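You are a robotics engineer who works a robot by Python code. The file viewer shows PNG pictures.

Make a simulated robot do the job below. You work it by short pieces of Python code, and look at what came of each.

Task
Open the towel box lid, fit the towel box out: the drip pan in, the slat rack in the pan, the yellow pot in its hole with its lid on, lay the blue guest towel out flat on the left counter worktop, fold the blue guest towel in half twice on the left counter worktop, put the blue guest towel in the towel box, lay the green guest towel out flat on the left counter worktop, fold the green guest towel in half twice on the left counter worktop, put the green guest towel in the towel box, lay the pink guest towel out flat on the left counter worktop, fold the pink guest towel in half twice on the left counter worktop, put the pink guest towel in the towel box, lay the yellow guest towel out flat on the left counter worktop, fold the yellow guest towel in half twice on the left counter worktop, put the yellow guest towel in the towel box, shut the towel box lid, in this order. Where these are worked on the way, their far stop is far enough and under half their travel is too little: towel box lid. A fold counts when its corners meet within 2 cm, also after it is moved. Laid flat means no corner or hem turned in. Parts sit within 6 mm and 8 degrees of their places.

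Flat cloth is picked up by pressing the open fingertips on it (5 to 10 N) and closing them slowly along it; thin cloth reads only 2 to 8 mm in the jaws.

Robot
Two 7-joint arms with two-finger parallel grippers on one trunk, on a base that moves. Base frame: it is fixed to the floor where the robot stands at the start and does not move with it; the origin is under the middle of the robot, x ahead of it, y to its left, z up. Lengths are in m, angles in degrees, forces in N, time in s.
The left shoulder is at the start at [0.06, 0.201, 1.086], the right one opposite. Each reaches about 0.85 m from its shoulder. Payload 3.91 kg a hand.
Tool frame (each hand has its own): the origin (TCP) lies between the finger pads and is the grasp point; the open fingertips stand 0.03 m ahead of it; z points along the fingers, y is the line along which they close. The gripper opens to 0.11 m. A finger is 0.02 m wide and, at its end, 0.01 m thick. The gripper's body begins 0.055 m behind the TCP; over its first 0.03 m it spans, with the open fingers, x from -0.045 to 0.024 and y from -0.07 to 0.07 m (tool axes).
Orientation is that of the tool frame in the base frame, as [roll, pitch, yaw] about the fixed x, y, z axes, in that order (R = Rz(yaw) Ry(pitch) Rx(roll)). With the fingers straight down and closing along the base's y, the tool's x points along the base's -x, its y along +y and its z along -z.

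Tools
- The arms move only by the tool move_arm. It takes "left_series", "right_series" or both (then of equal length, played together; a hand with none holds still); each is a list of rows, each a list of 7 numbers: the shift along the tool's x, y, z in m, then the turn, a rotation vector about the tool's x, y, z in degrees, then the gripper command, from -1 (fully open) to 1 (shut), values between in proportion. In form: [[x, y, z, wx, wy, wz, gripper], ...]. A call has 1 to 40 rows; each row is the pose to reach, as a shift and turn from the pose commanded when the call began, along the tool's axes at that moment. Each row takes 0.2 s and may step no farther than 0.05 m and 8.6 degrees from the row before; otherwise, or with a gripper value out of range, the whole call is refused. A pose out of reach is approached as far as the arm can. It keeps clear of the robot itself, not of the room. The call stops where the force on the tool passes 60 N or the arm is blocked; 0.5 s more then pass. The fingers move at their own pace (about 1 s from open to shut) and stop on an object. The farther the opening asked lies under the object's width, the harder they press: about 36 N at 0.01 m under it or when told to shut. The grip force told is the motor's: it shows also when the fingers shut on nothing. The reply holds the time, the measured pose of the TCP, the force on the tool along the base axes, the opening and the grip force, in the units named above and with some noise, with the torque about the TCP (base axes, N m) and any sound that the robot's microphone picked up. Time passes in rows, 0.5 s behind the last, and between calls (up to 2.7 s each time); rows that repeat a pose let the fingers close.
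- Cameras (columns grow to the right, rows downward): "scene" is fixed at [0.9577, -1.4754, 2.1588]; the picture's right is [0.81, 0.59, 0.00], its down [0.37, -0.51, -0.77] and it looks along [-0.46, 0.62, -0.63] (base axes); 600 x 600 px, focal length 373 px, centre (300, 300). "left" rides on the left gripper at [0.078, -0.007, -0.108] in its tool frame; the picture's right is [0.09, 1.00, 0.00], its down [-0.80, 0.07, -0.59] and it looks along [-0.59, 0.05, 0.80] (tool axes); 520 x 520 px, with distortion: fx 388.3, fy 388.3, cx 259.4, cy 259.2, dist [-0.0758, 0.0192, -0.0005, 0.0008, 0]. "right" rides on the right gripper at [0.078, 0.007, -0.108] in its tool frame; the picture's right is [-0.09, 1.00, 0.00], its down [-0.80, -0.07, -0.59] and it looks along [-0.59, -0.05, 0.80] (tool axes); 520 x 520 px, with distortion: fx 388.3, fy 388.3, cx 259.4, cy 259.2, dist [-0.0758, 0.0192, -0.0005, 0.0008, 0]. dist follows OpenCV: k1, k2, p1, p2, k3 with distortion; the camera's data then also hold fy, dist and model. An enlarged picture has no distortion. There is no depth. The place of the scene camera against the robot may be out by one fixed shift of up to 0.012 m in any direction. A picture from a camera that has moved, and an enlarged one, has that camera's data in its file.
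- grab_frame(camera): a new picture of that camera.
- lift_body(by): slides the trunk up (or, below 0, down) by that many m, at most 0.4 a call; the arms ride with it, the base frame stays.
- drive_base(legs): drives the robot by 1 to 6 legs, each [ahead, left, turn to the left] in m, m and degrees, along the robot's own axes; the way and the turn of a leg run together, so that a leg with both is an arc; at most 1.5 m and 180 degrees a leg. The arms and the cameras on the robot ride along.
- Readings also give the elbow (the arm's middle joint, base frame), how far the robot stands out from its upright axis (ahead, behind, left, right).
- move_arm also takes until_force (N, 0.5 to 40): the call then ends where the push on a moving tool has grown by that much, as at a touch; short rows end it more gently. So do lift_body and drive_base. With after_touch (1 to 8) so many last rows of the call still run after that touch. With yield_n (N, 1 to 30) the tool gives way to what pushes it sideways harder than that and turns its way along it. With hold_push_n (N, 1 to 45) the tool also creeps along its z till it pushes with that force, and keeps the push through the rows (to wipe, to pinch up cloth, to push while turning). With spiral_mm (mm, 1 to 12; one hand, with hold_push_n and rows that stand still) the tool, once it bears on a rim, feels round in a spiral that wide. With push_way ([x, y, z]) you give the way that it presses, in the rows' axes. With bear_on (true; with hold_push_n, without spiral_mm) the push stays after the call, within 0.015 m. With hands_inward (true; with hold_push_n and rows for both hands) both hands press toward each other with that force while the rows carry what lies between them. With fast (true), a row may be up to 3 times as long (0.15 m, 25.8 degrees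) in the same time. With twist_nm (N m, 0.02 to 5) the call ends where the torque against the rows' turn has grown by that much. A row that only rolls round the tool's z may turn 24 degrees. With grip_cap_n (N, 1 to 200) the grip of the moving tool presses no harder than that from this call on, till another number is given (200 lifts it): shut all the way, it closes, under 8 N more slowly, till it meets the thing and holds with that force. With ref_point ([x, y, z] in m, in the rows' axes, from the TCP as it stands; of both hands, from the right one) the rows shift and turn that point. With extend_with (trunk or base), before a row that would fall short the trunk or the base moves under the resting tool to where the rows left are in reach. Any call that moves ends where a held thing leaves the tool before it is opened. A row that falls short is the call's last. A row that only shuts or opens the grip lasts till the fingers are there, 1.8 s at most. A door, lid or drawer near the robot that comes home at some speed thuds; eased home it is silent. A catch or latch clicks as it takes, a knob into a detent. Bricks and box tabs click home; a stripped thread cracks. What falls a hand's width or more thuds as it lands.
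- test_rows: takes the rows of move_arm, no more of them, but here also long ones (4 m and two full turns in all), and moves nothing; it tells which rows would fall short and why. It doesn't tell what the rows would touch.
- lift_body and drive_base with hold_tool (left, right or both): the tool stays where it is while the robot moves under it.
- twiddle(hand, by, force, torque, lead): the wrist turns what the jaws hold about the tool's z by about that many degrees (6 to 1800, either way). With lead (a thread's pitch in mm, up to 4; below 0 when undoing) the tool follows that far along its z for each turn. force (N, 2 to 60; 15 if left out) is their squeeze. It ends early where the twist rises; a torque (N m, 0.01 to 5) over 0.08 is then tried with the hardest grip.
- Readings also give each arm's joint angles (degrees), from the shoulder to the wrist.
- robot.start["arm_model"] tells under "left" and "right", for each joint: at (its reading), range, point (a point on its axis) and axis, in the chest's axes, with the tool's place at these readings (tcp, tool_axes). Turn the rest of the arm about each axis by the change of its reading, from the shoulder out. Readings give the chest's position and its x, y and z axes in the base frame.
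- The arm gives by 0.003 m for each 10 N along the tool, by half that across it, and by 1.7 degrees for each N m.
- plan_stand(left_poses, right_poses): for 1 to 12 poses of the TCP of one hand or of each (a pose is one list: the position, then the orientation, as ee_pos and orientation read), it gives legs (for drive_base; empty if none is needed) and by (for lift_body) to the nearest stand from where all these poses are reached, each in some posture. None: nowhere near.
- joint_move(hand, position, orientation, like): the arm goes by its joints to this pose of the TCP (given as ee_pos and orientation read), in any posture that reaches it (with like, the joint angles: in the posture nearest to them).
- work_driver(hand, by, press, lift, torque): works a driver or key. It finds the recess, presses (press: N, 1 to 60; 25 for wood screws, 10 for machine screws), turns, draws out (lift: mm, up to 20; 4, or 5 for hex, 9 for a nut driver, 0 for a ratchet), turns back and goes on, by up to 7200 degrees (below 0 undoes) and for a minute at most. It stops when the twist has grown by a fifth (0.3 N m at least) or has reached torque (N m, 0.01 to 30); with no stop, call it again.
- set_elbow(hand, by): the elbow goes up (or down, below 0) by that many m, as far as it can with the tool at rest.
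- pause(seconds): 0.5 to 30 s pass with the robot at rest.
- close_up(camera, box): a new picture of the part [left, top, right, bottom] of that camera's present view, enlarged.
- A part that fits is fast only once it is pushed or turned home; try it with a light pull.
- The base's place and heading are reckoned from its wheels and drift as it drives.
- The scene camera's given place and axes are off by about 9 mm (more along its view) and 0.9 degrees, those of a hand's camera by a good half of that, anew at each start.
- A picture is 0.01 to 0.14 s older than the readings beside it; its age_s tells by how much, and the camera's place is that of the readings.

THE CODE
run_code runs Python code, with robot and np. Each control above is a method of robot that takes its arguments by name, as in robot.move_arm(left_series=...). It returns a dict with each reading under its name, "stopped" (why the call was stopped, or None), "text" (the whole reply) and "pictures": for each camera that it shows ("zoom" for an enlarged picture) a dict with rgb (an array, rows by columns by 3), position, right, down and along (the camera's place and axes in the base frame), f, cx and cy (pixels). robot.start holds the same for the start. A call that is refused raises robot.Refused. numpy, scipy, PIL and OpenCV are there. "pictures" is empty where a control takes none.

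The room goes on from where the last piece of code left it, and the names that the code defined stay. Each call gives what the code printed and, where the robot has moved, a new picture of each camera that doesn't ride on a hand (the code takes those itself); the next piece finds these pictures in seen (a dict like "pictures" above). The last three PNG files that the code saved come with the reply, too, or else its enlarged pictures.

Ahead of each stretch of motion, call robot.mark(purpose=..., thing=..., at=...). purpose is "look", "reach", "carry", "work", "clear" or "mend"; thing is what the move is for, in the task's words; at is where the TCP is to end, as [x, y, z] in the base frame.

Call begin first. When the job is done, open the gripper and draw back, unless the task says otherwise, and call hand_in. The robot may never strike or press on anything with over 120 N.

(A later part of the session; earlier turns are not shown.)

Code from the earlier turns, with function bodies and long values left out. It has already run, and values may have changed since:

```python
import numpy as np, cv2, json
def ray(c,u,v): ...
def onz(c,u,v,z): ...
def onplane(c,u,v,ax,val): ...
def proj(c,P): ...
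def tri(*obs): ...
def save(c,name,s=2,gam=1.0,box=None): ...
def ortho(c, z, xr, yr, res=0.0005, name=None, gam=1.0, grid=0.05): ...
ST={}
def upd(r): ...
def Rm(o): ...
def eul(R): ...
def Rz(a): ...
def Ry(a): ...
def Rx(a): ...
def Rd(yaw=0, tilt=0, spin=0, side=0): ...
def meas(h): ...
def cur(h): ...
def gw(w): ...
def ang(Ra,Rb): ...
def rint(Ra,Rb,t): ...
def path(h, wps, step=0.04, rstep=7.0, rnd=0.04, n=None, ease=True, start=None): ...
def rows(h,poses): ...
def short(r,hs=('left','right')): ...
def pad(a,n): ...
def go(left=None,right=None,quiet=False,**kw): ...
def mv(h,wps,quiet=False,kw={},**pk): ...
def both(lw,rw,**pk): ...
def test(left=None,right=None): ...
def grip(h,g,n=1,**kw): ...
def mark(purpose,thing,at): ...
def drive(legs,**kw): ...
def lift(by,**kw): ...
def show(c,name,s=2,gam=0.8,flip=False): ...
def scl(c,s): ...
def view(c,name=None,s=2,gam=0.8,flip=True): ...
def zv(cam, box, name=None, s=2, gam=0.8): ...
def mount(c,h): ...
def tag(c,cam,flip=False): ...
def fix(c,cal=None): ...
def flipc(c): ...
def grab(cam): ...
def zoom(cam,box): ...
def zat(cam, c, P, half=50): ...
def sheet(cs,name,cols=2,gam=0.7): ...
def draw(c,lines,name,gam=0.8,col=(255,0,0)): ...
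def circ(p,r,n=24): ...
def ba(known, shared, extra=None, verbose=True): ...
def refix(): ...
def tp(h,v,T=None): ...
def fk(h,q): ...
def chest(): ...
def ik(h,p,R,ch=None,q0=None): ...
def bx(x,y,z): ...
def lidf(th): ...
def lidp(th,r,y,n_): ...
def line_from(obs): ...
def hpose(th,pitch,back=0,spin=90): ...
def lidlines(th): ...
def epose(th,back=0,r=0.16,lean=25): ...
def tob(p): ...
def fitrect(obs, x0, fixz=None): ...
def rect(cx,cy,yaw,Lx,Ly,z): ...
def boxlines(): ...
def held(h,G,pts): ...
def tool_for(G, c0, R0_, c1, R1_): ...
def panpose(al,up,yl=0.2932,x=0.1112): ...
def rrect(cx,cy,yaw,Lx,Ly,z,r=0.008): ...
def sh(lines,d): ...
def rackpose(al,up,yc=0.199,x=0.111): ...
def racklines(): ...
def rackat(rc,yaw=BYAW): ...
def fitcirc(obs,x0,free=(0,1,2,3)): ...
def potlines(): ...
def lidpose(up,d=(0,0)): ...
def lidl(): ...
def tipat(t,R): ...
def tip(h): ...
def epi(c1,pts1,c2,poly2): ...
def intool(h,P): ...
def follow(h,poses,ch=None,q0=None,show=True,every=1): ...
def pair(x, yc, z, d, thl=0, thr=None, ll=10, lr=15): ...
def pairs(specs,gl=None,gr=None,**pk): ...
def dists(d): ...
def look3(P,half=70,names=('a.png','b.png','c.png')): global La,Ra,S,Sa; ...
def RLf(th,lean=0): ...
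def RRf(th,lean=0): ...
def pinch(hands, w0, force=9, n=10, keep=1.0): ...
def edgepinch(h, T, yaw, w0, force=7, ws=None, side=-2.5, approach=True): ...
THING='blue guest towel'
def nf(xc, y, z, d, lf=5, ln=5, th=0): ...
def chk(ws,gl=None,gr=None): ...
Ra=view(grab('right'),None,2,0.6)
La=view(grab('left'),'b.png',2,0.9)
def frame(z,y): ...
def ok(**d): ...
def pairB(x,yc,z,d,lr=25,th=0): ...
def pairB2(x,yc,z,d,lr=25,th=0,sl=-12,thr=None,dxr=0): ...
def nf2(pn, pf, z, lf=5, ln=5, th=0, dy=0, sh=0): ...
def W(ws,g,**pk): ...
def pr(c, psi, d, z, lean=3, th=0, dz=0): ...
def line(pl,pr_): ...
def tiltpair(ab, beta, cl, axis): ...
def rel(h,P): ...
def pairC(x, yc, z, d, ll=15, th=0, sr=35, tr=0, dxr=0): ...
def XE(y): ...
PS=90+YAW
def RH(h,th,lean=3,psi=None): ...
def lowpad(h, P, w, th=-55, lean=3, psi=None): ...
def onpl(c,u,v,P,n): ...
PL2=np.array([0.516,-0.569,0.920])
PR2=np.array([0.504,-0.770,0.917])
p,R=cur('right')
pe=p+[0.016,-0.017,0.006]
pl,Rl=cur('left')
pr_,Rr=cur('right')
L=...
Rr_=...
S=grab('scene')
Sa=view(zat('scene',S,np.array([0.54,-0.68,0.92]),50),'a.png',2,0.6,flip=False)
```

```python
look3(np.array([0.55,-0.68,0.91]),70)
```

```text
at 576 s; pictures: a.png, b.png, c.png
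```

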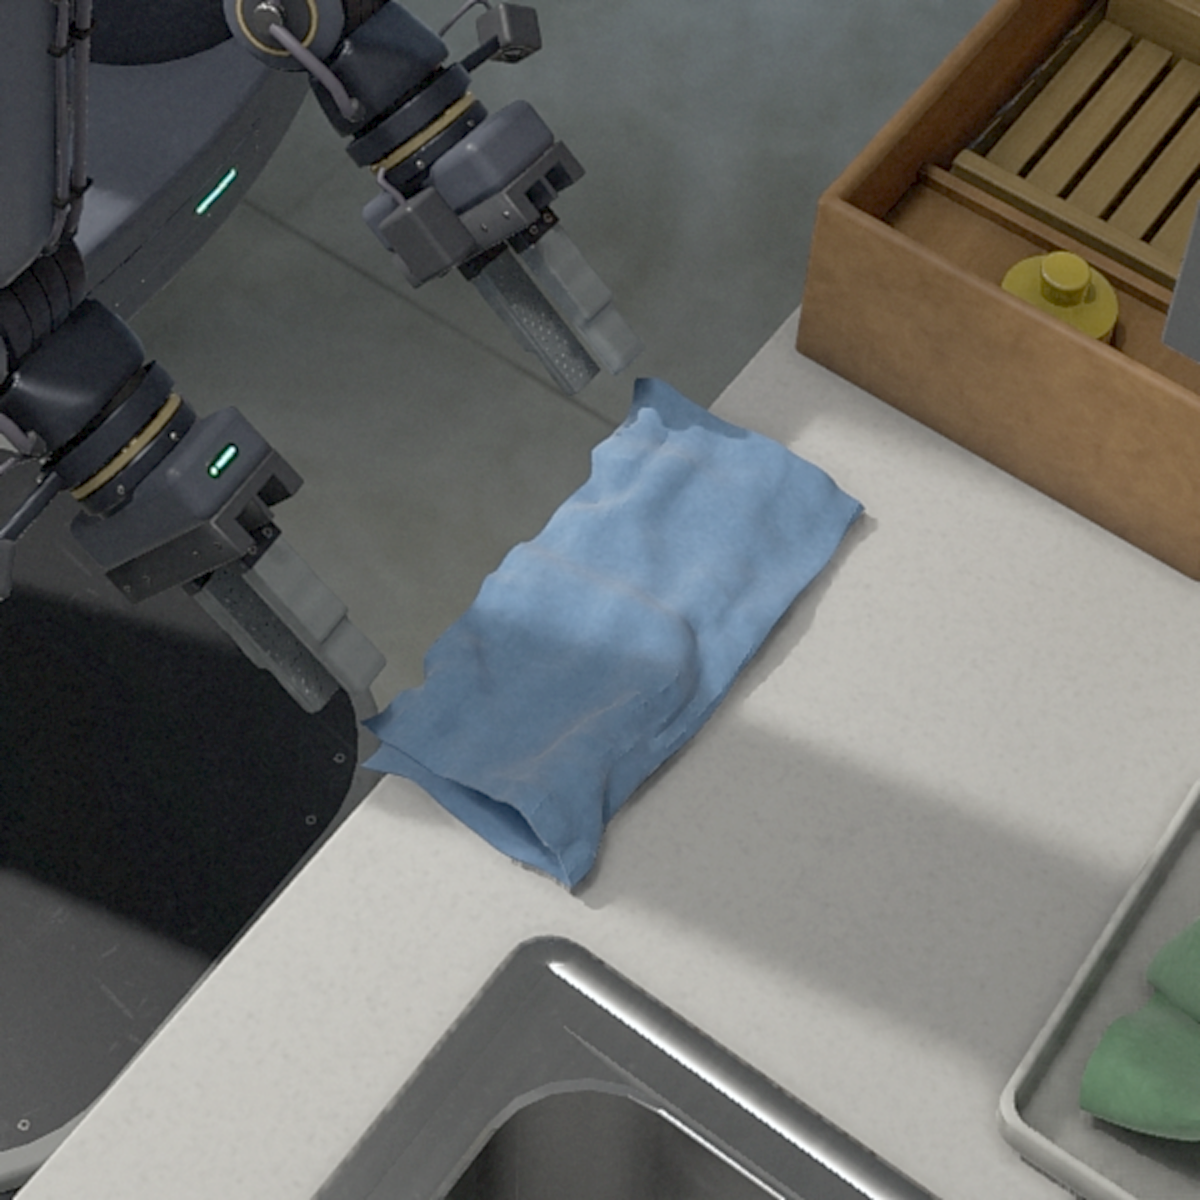

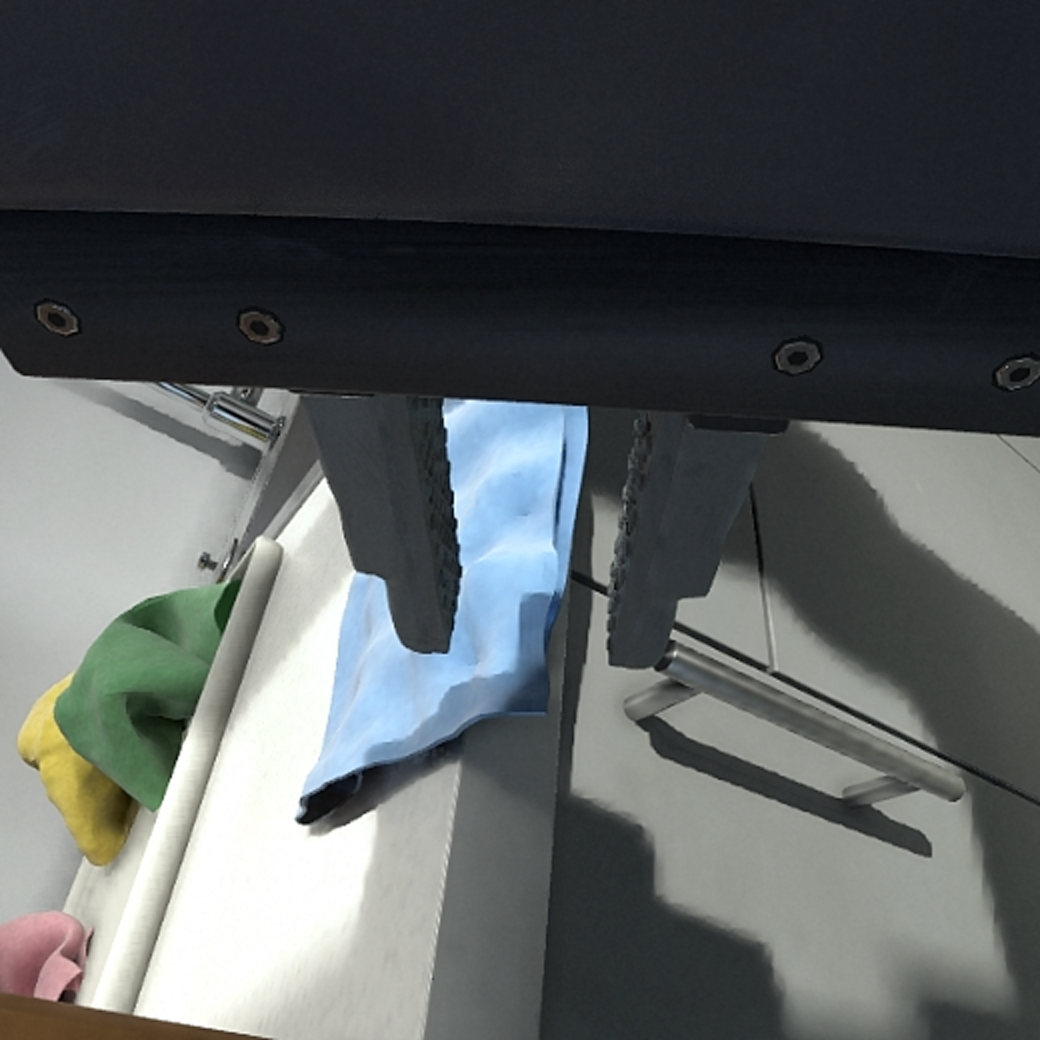

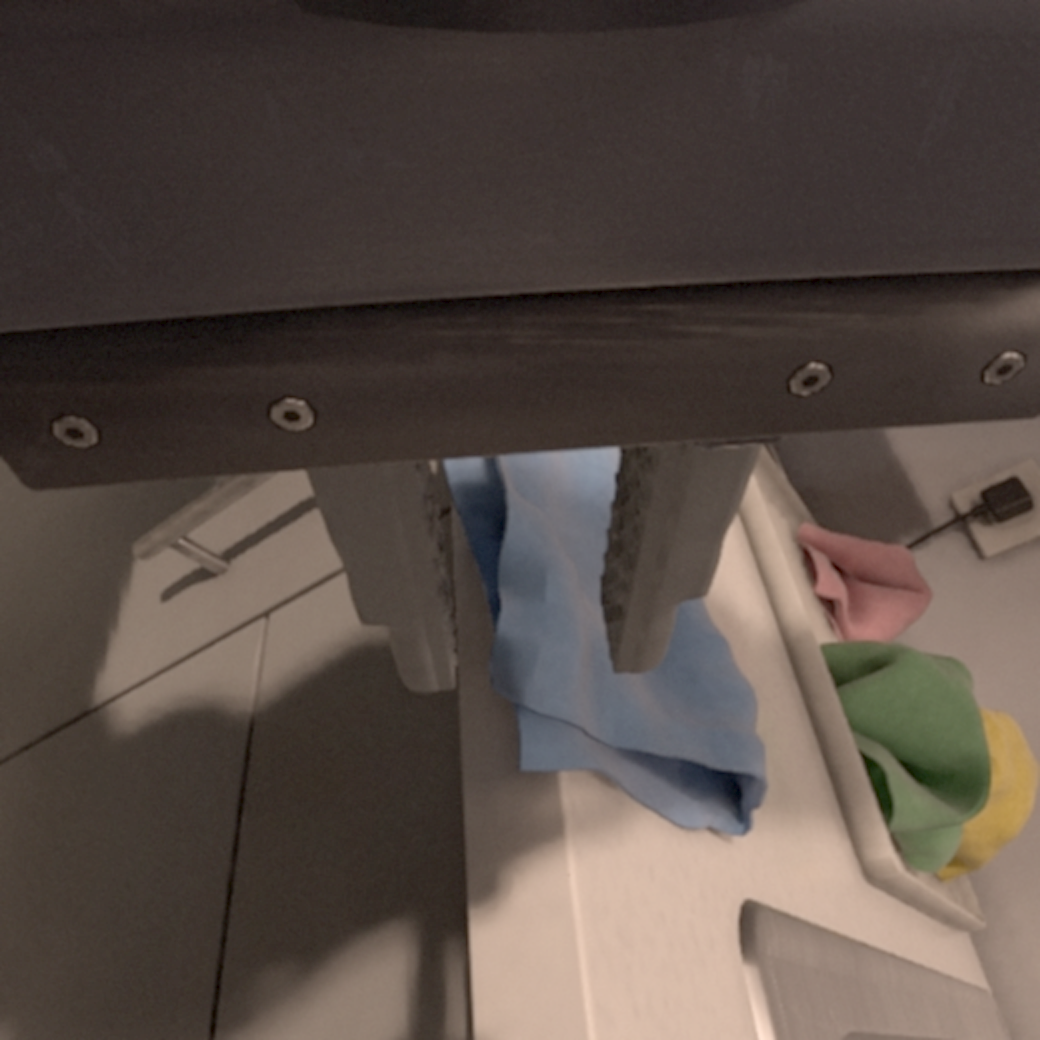

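```python
np.set_printoptions(precision=4,suppress=True,linewidth=150)
print(RH('left',0),RH('right',0))
print(RH('left',-55))
print(pr((0.6,-0.68),PS,0.2,0.95))
print(lowpad('left',np.array([0.5,-0.57,0.915]),0.03))
print(ST.keys())
print({k:ST[k] for k in ST if k not in('text','pictures')})
```

```text
[[ 0.0392  0.9992 -0.0021]
 [ 0.9979 -0.0393 -0.0523]
 [-0.0523  0.     -0.9986]] [[-0.0392 -0.9992  0.0021]
 [-0.9979  0.0393  0.0523]
 [-0.0523  0.     -0.9986]]
[[ 0.082   0.5731  0.8153]
 [ 0.9962 -0.0225 -0.0844]
 [-0.03    0.8192 -0.5728]]
((array([ 0.604 , -0.5785,  0.98  ]), array([[ 0.0392,  0.9992, -0.0021],
       [ 0.9979, -0.0393, -0.0523],
       [-0.0523,  0.    , -0.9986]])), (array([ 0.596 , -0.7815,  0.98  ]), array([[-0.0392, -0.9992,  0.0021],
       [-0.9979,  0.0393,  0.0523],
       [-0.0523,  0.    , -0.9986]])))
(array([ 0.4841, -0.5678,  0.9445]), array([[ 0.082 ,  0.5731,  0.8153],
       [ 0.9962, -0.0225, -0.0844],
       [-0.03  ,  0.8192, -0.5728]]), 0.4545454545454546)
dict_keys(['stopped', 't', 'left_ee_pos', 'left_orientation', 'left_contact_force', 'left_moment', 'left_width', 'left_gripper_force', 'left_joint angles', 'left_elbow', 'right_ee_pos', 'right_orientation', 'right_contact_force', 'right_moment', 'right_width', 'right_gripper_force', 'right_joint angles', 'right_elbow', 'trunk travel left (down, up)', 'robot x, y, heading', 'stands out', 'chest position', 'chest axes', 'arm_model', "left joints allow a turn about the tool's z of", "right joints allow a turn about the tool's z of", 'stopped in row 8 (left hand)', 'stopped in row 5 (left hand)', 'stopped in row 10 (left hand)', 'stopped in row 5 (right hand)', 'left_mean force', 'right_mean force', 'stopped in row 8 (right hand)', 'stopped in row 6 (left hand)', 'stopped in row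 4 (right hand)', 'stopped in row 4 (left hand)'])
{'stopped': None, 't': 575.8, 'left_ee_pos': [0.4604, -0.5665, 0.939], 'left_orientation': [124.7, 1.7, 85.1], 'left_contact_force': [-0.2, 0.0, 0.0], 'left_moment': [0.02, -0.01, 0.01], 'left_width': 0.0306, 'left_gripper_force': 0.0, 'left_joint angles': [-26.0, 46.1, 8.4, 140.7, -138.0, 65.3, 67.6], 'left_elbow': [0.342, -0.436, 1.343], 'right_ee_pos': [0.4611, -0.7878, 0.9422], 'right_orientation': [-124.8, 1.8, -89.7], 'right_contact_force': [1.1, 0.1, -0.8], 'right_moment': [-0.02, 0.02, -0.05], 'right_width': 0.031, 'right_gripper_force': 0.1, 'right_joint angles': [-41.8, 43.2, -40.5, 147.4, 0.8, -54.5, -79.8], 'right_elbow': [0.285, -0.757, 1.37], 'trunk travel left (down, up)': [-0.53, 0.06], 'robot x, y, heading': [0.0593, -0.6064, -1.9], 'stands out': [0.45, 0.29, 0.3, 0.3], 'chest position': [0.0588, -0.6078, 1.0854], 'chest axes': [[0.9994, -0.0344, -0.0016], [0.0344, 0.9994, 0.0001], [0.0016, -0.0001, 1.0]], 'arm_model': {'left': {'at': [15.02, 27.02, 0.02, 67.4, -19.59, 80.67, -12.67], 'range': [[-129.0, 129.0], [-84.0, 118.0], [-147.0, 147.0], [2.0, 152.0], [-164.0, 164.0], [-115.0, 115.0], [-172.0, 172.0]], 'point': [[0.0581, 0.1461, -0.1508], [0.0577, 0.2012, 0.0004], [0.1021, 0.2434, 0.0812], [0.2055, 0.3418, 0.2699], [0.3017, 0.3634, 0.254], [0.5061, 0.4093, 0.2203], [0.5063, 0.4093, 0.1503]], 'axis': [[-0.002, 0.3428, 0.9394], [-0.2585, 0.9073, -0.3316], [-0.4372, -0.416, -0.7974], [-0.2582, 0.9073, -0.3317], [-0.9634, -0.2161, 0.1589], [-0.219, 0.9757, -0.0007], [-0.0033, -0.0001, 1.0]], 'slides': [False, False, False, False, False, False, False], 'tcp': [0.5068, 0.4093, 0.0153], 'tool_axes': [[-1.0, 0.0003, -0.0033], [0.0003, 1.0, 0.0001], [0.0033, 0.0001, -1.0]]}, 'right': {'at': [-0.8, 28.0, -22.04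, 88.94, -10.46, 58.78, -13.56], 'range': [[-129.0, 129.0], [-84.0, 118.0], [-147.0, 147.0], [2.0, 152.0], [-164.0, 164.0], [-115.0, 115.0], [-172.0, 172.0]], 'point': [[0.0581, -0.1464, -0.1509], [0.0577, -0.2016, 0.0003], [0.1052, -0.2317, 0.0847], [0.2158, -0.3019, 0.2817], [0.299, -0.3216, 0.2302], [0.4758, -0.3636, 0.1206], [0.4759, -0.3637, 0.0506]], 'axis': [[0.002, 0.343, -0.9393], [-0.0147, 0.9392, 0.343], [0.4677, -0.2967, 0.8326], [0.318, 0.9354, 0.1547], [0.8332, -0.1978, -0.5164], [0.2306, 0.9731, -0.0007], [0.0021, -0.0013, -1.0]], 'slides': [False, False, False, False, False, False, False], 'tcp': [0.4762, -0.3638, -0.0844], 'tool_axes': [[-1.0, -0.004, -0.0021], [-0.004, 1.0, -0.0013], [0.0021, -0.0013, -1.0]]}}, "left joints allow a turn about the tool's z of": [290.0, -180.0], "right joints allow a turn about the tool's z of": [360.0, -120.0], 'stopped in row 8 (left hand)': "the force on the tool changed by as much as was asked; the commanded pose now lies on the row's line, as far along as the tool got", 'stopped in row 5 (left hand)': "the force on the tool changed by as much as was asked; the commanded pose now lies on the row's line, as far along as the tool got", 'stopped in row 10 (left hand)': "the force on the tool changed by as much as was asked; the commanded pose now lies on the row's line, as far along as the tool got", 'stopped in row 5 (right hand)': "the force on the tool changed by as much as was asked; the commanded pose now lies on the row's line, as far along as the tool got", 'left_mean force': [-0.57, -0.14, 0.11], 'right_mean force': [-0.37, 0.48, 0.25], 'stopped in row 8 (right hand)': "the force on the tool changed by as much as was asked; the commanded pose now lies on the row's line, as far along as the tool got", 'stopped in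 row 6 (left hand)': "the force on the tool changed by as much as was asked; the commanded pose now lies on the row's line, as far along as the tool got", 'stopped in row 4 (right hand)': "the force on the tool changed by as much as was asked; the commanded pose now lies on the row's line, as far along as the tool got", 'stopped in row 4 (left hand)': "the force on the tool changed by as much as was asked; the commanded pose now lies on the row's line, as far along as the tool got"}
at 576 s; pictures: none, as the robot has not moved
```

```python
print(tri((Ra,497,692),(Sa,361,722)), tri((Ra,523,769),(Sa,364,766)))
print(tri((La,546,712),(Sa,638,378)))
print('F right',tri((Ra,745,833),(Sa,570,888)),'F left',tri((La,298,820),(Sa,863,508)))
Lz=zv('left',[380,520,680,820],'b.png',2,0.8)
Rz_=zv('right',[420,560,800,940],'c.png',2,0.6)
Sz=view(zat('scene',S,np.array([0.55,-0.68,0.91]),50),'a.png',2,0.6,flip=False)
```

```text
(array([ 0.4974, -0.7914,  0.9067]), [0.0032, 0.0032]) (array([ 0.5101, -0.8058,  0.9027]), [0.0038, 0.0038])
(array([ 0.4964, -0.5581,  0.9086]), [0.0006, 0.0006])
F right (array([ 0.6183, -0.8069,  0.9145]), [0.0044, 0.0044]) F left (array([ 0.6242, -0.5656,  0.9145]), [0.0, 0.0])
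at 576 s; pictures: b.png, c.png, a.png
```

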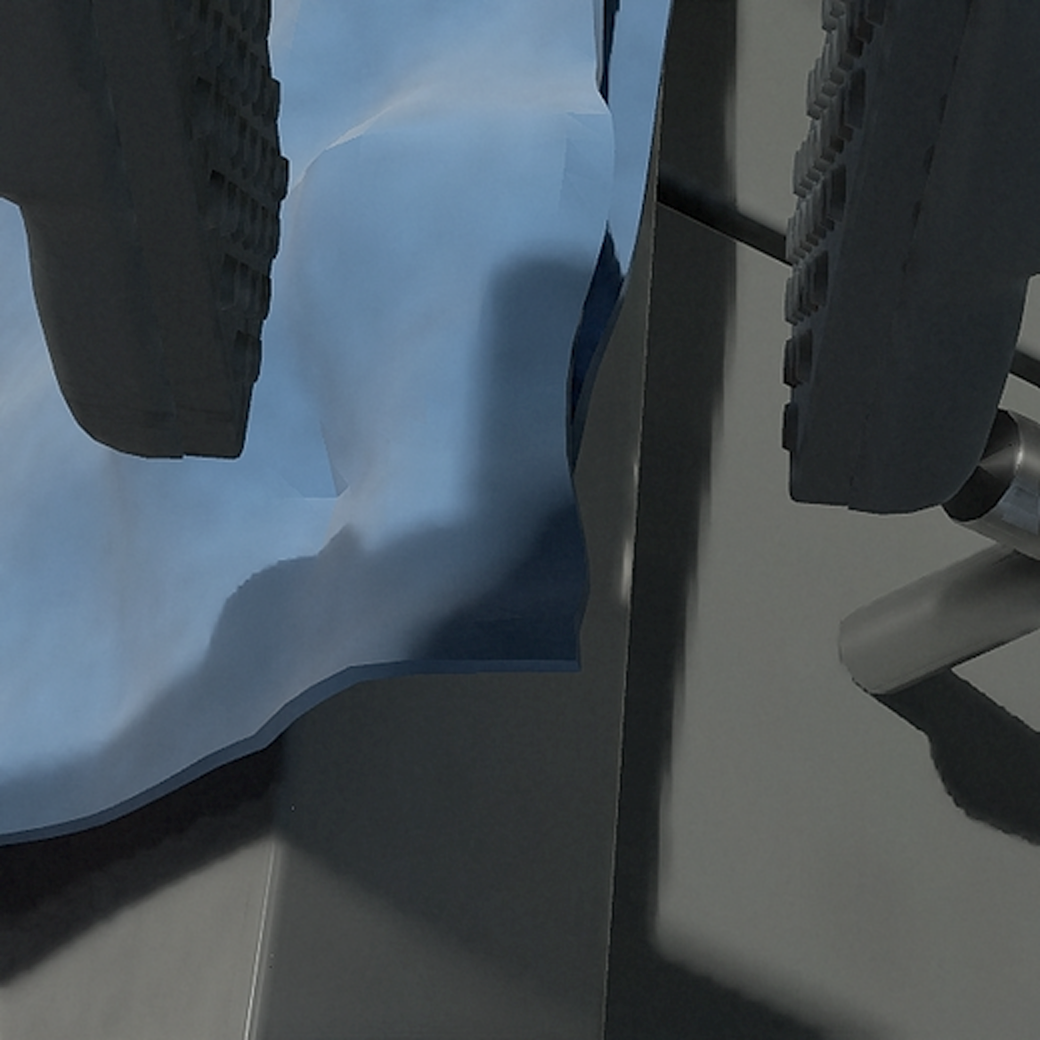

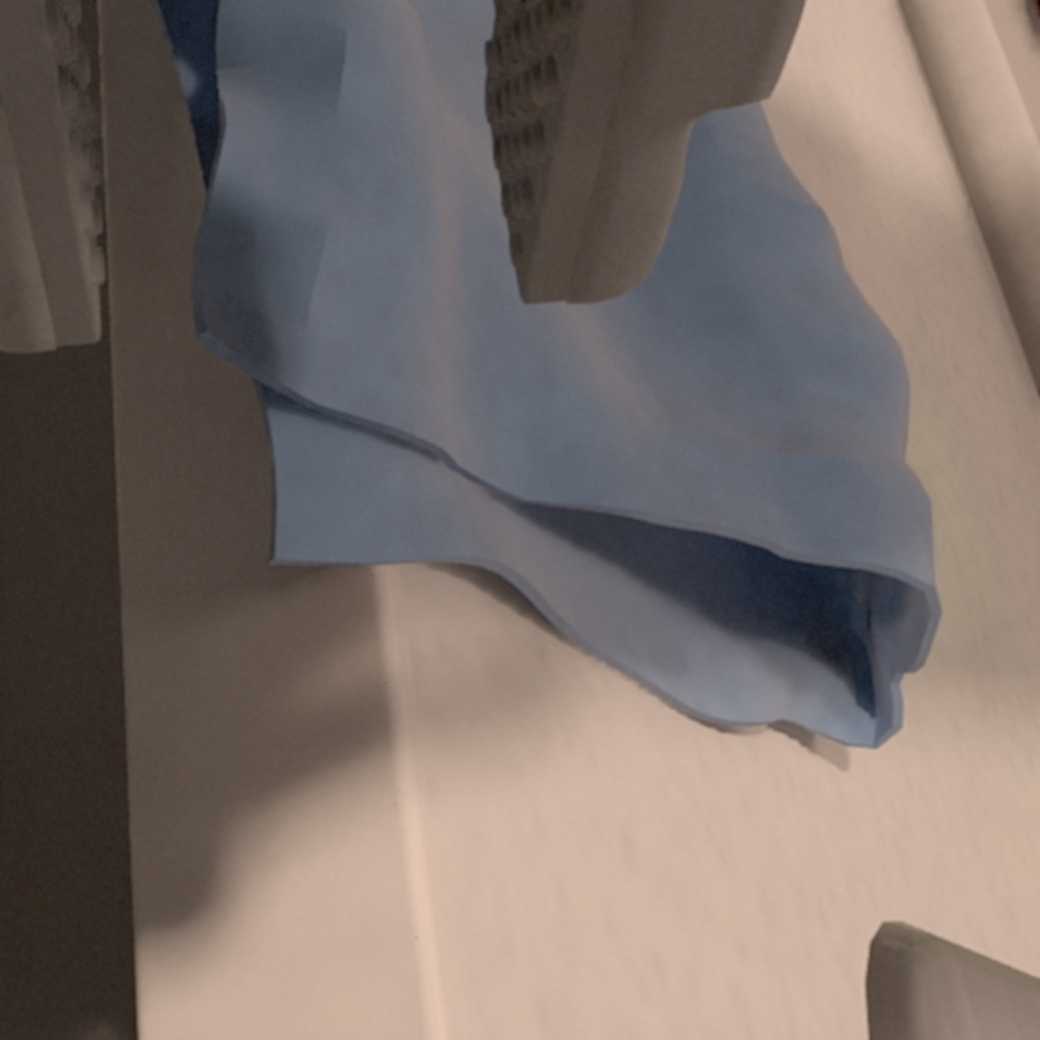

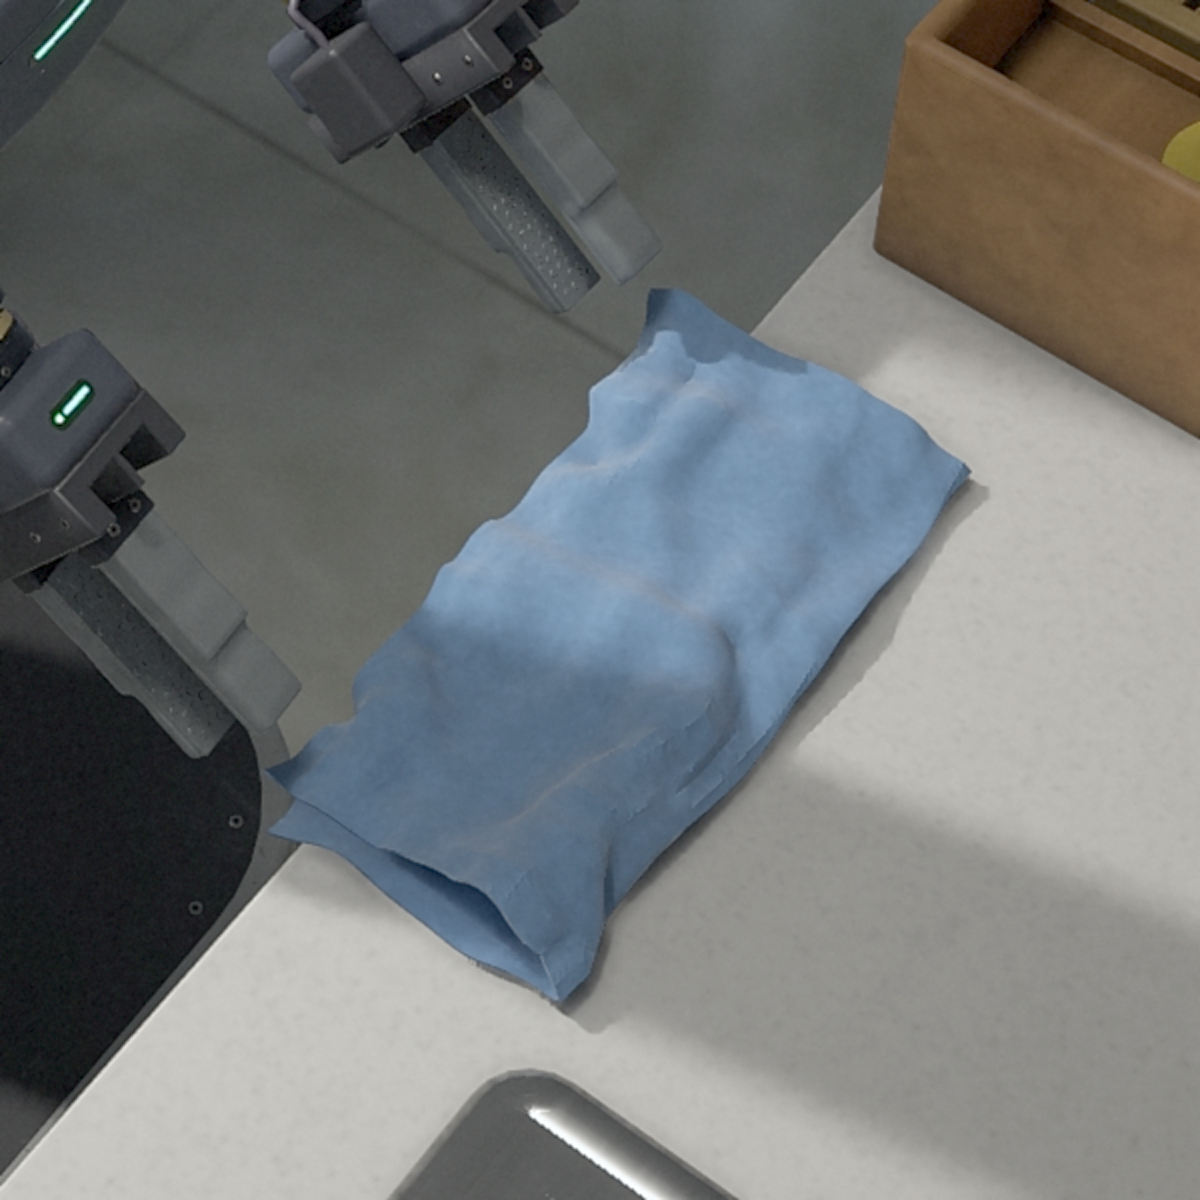

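```python
RLp=RH('left',-12,20)
lw=[(tipat([0.485,-0.59,0.975],RH('left',-45,8)),RH('left',-45,8),gw(0.02)),(tipat([0.595,-0.715,0.975],RLp),RLp,1.0)]
rw=[lowpad('right',[0.490,-0.782,0.898],0.03),lowpad('right',[0.503,-0.782,0.903],0.03),lowpad('right',[0.508,-0.782,0.917],0.03)]
d=both(lw,rw,step=0.025,rstep=6,rnd=0.02)
d['right']=path('right',rw,n=len(d['left']),rnd=0.004)
if ok(**d):
    mark('mend',THING,rw[-1][0]); go(**d)
    look3(np.array([0.55,-0.76,0.91]),50)
```

```text
every row is in reach
t=578.4 stop=None
 l p=[0.59, -0.7048, 1.0025] o=[167.6, 19.5, 83.5] F=[-0.5, -0.1, 0.4] M=[0.04, -0.05, 0.03] w=0.0000 gf=25.8 q=[-9.3, 52.3, 31.4, 81.0, -40.9, 48.0, -39.5]
 r p=[0.4922, -0.7832, 0.9463] o=[-124.9, 1.8, -89.7] F=[0.9, -0.3, -0.8] M=[0.01, 0.01, -0.01] w=0.0310 gf=0.1 q=[-42.4, 42.6, -40.8, 141.8, 1.2, -48.1, -80.2]
  >> left joints allow a turn about the tool's z of: [140.0, -270.0] | right joints allow a turn about the tool's z of: [360.0, -160.0]
at 578 s; pictures: scene, a.png, b.png, c.png
```

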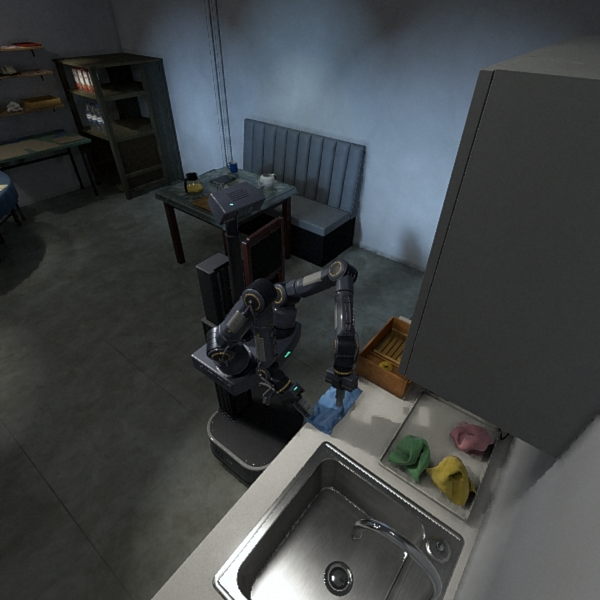

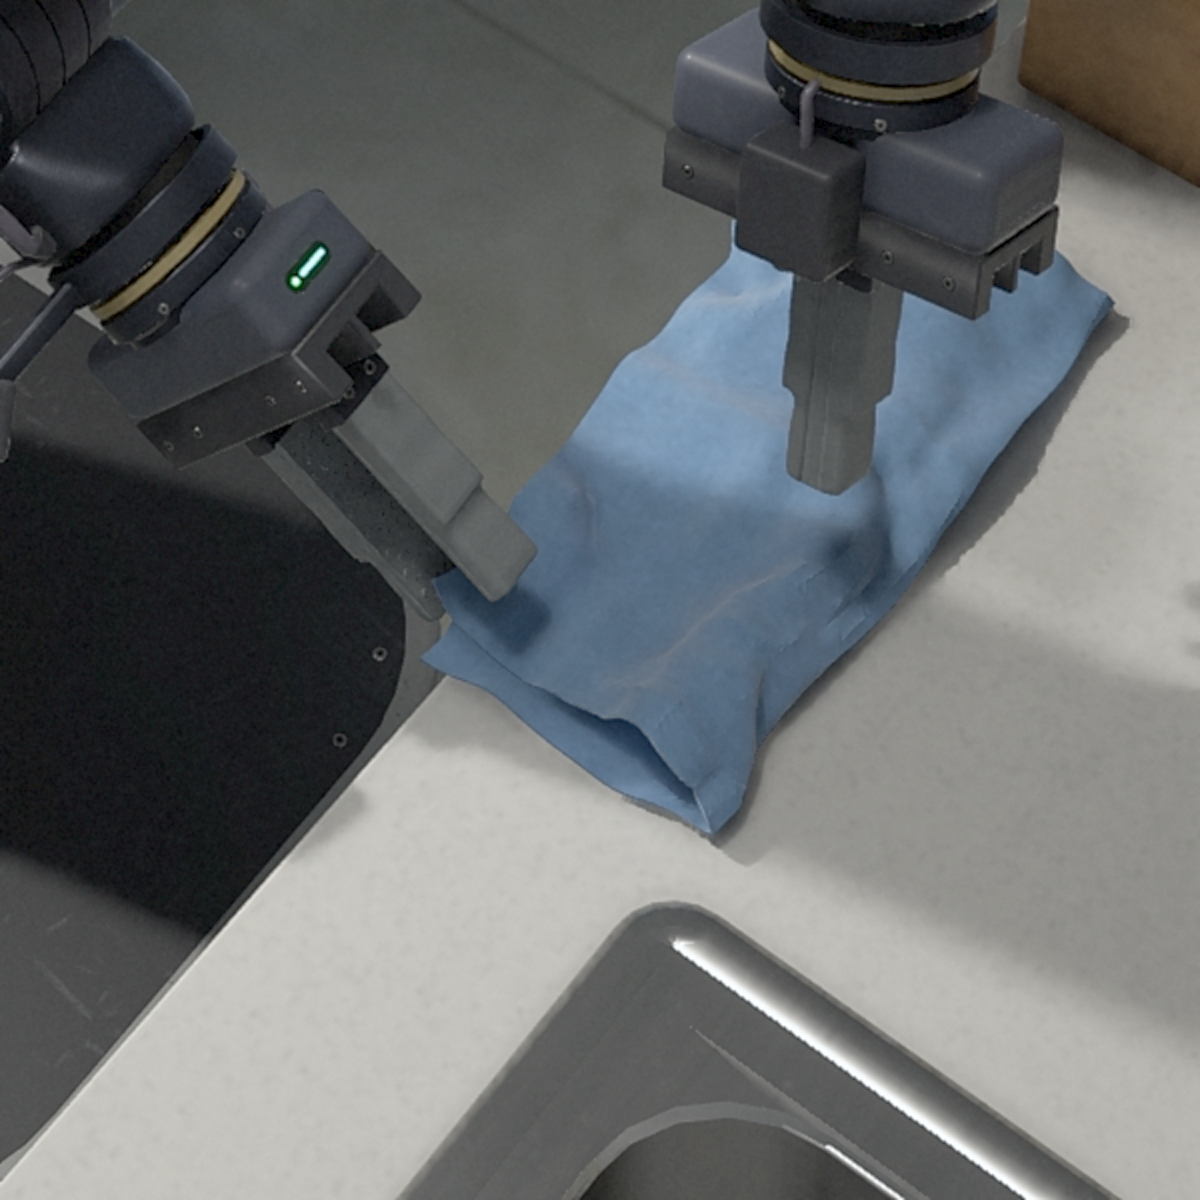

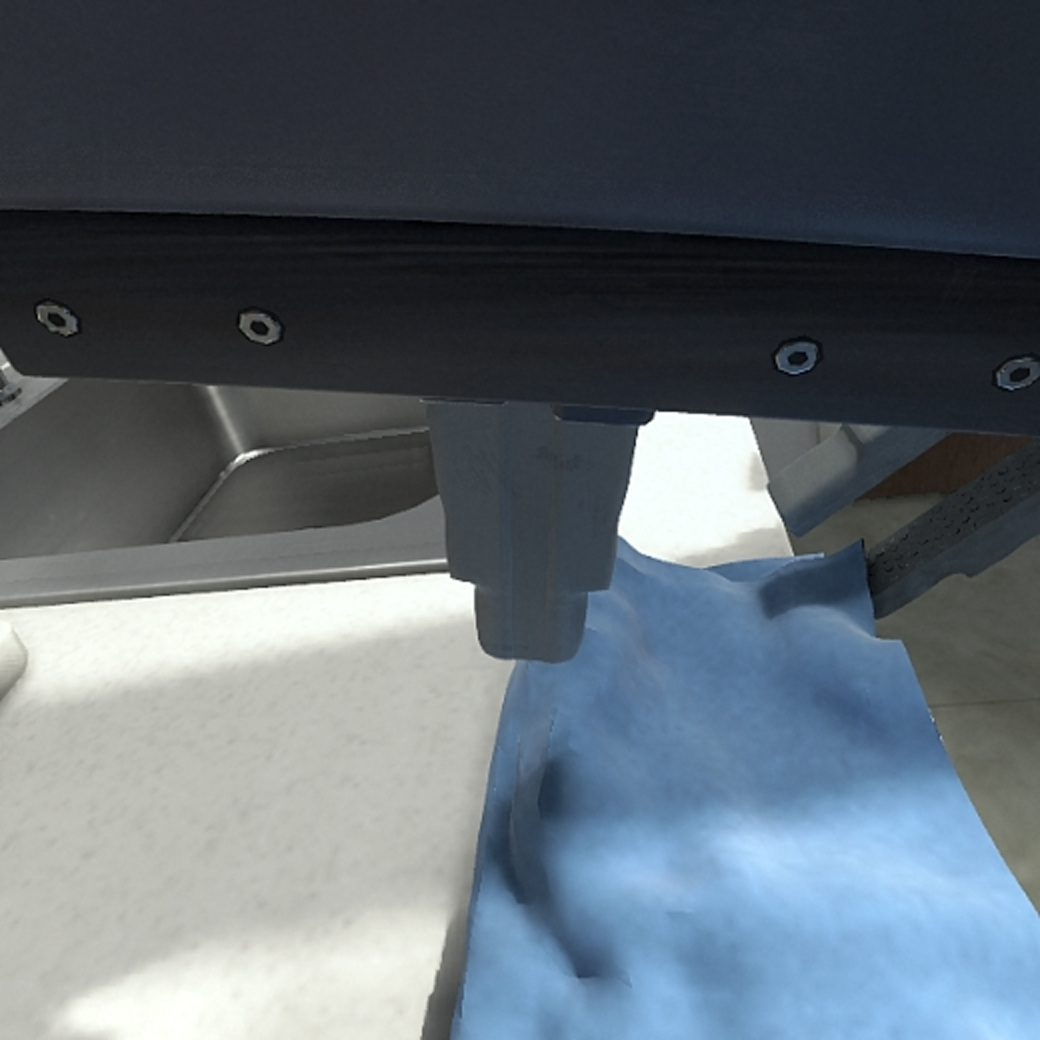

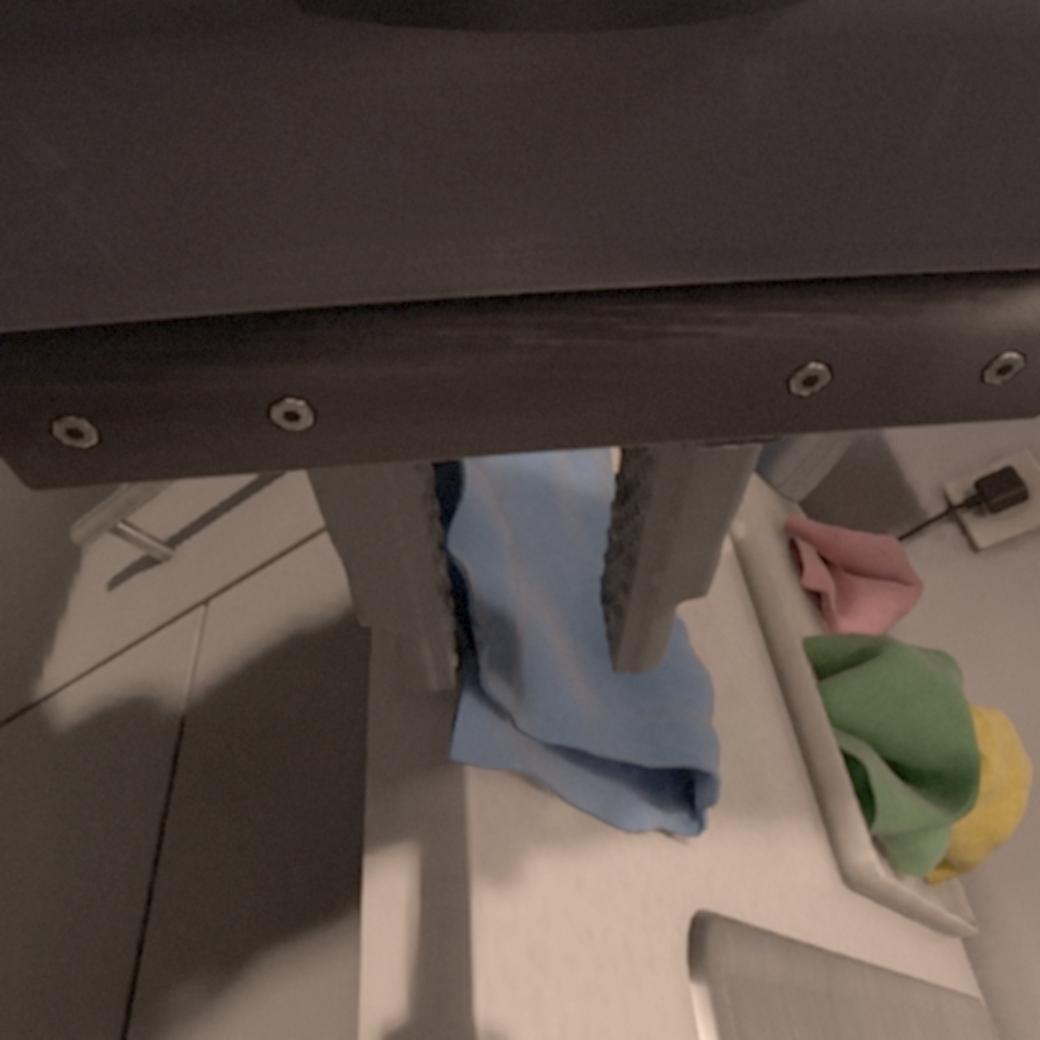

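```python
Lz=zv('left',[700,440,960,700],'b.png',2,0.8)
Rz_=zv('right',[400,560,660,820],'c.png',2,0.55)
print(tri((La,863,540),(Ra,481,673)),tri((La,823,555),(Ra,451,757)),tri((La,617,537),(Ra,716,765)))
print(tri((La,863,540),(Sa,433,578)),tri((La,823,555),(Sa,421,658)))
```

```text
(array([ 0.5016, -0.7934,  0.9266]), [0.0006, 0.0006]) (array([ 0.5094, -0.8043,  0.9131]), [0.0004, 0.0004]) (array([ 0.5779, -0.7967,  0.9388]), [0.0026, 0.0026])
(array([ 0.5037, -0.793 ,  0.9256]), [0.0026, 0.0026]) (array([ 0.5109, -0.8095,  0.9086]), [0.0028, 0.0028])
at 578 s; pictures: b.png, c.png
```

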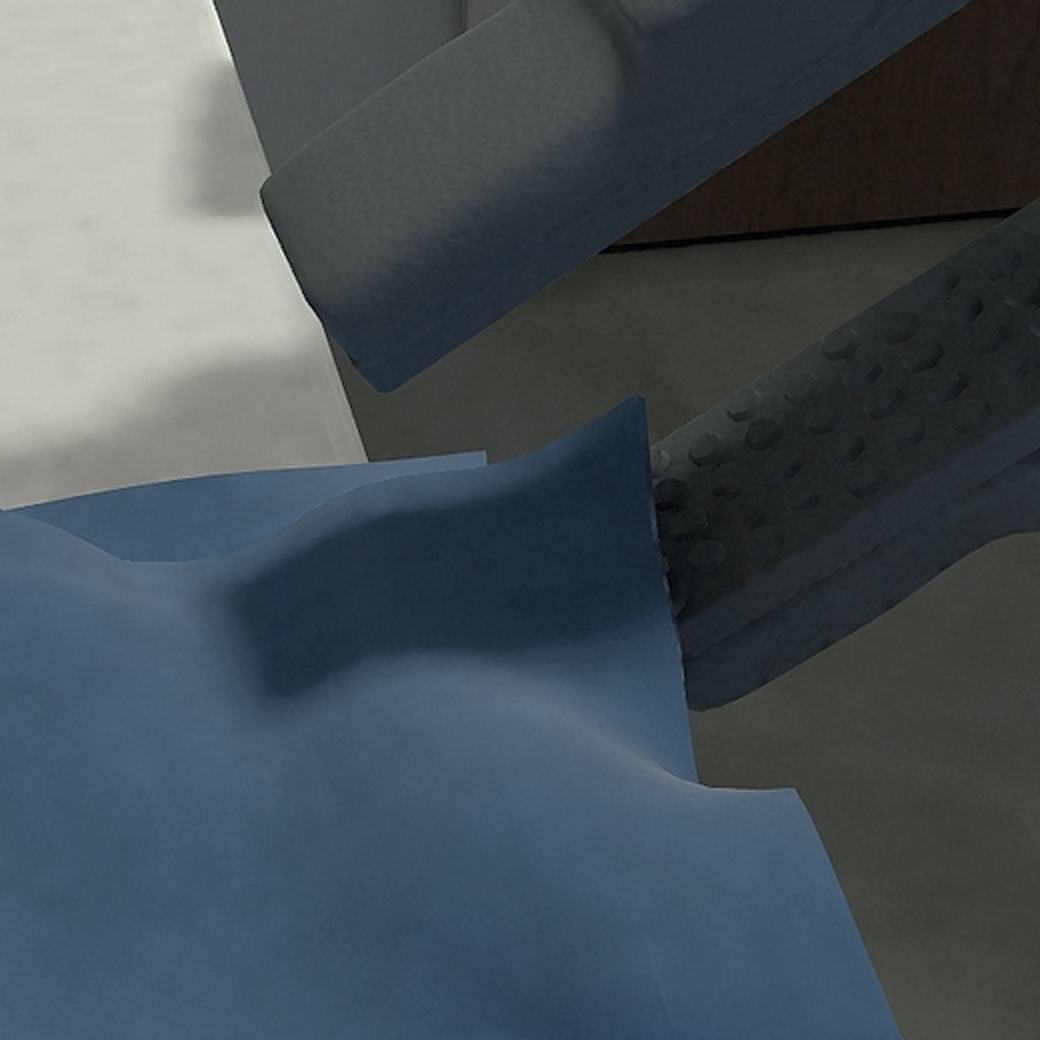

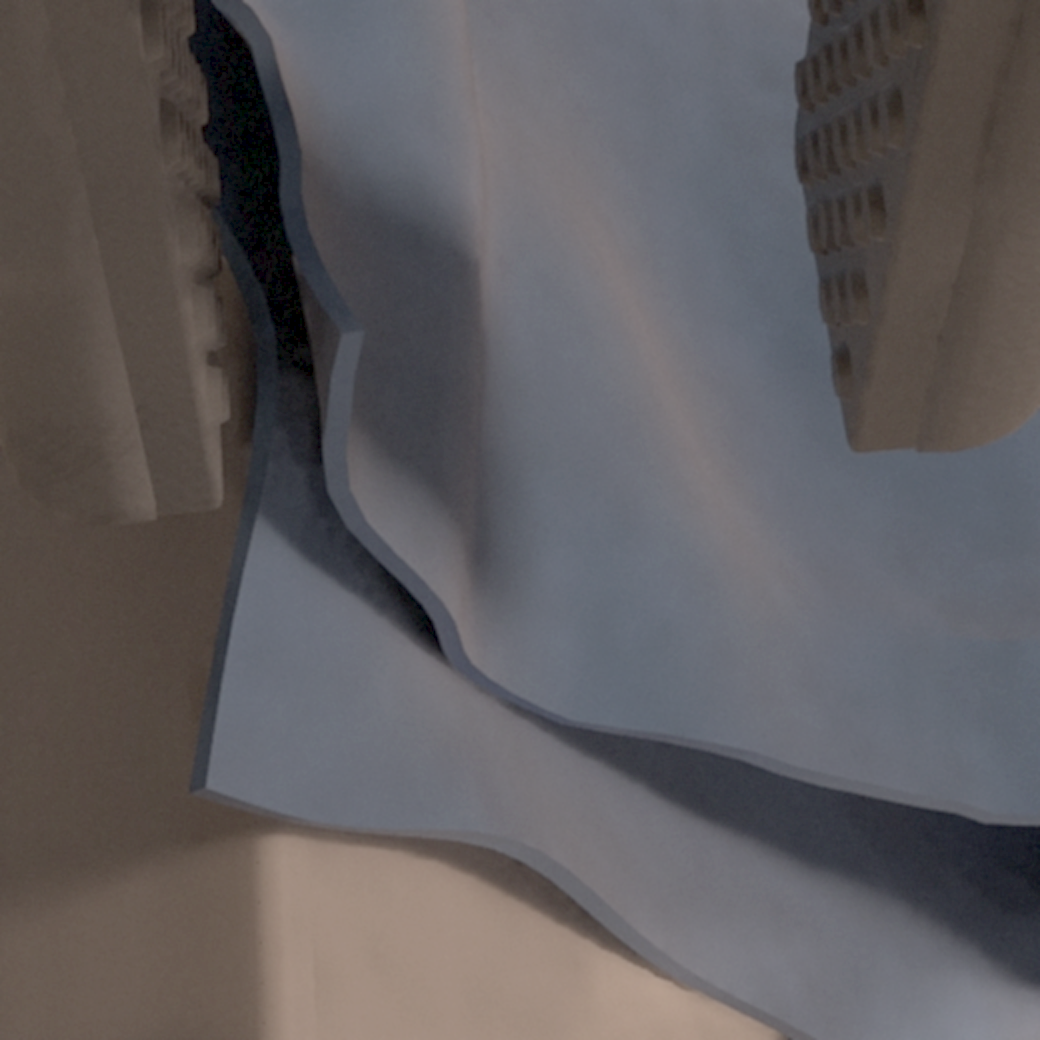

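```python
rw=[lowpad('right',[0.5045,-0.784,0.9215],0.03)]
mark('mend',THING,rw[-1][0]); go(right=path('right',rw,n=2))
Lz=zv('left',[700,440,960,700],'b.png',2,0.8)
Rz_=zv('right',[400,560,660,820],'c.png',2,0.55)
```

```text
t=579.1 stop=None
 r p=[0.4883, -0.7852, 0.9507] o=[-124.9, 1.8, -89.7] F=[1.1, 0.1, -0.8] M=[-0.03, 0.02, -0.05] w=0.0310 gf=0.0 q=[-42.9, 41.2, -41.4, 142.6, 0.8, -47.7, -80.6]
  >> right joints allow a turn about the tool's z of: [360.0, -160.0]
at 579 s; pictures: scene, b.png, c.png
```

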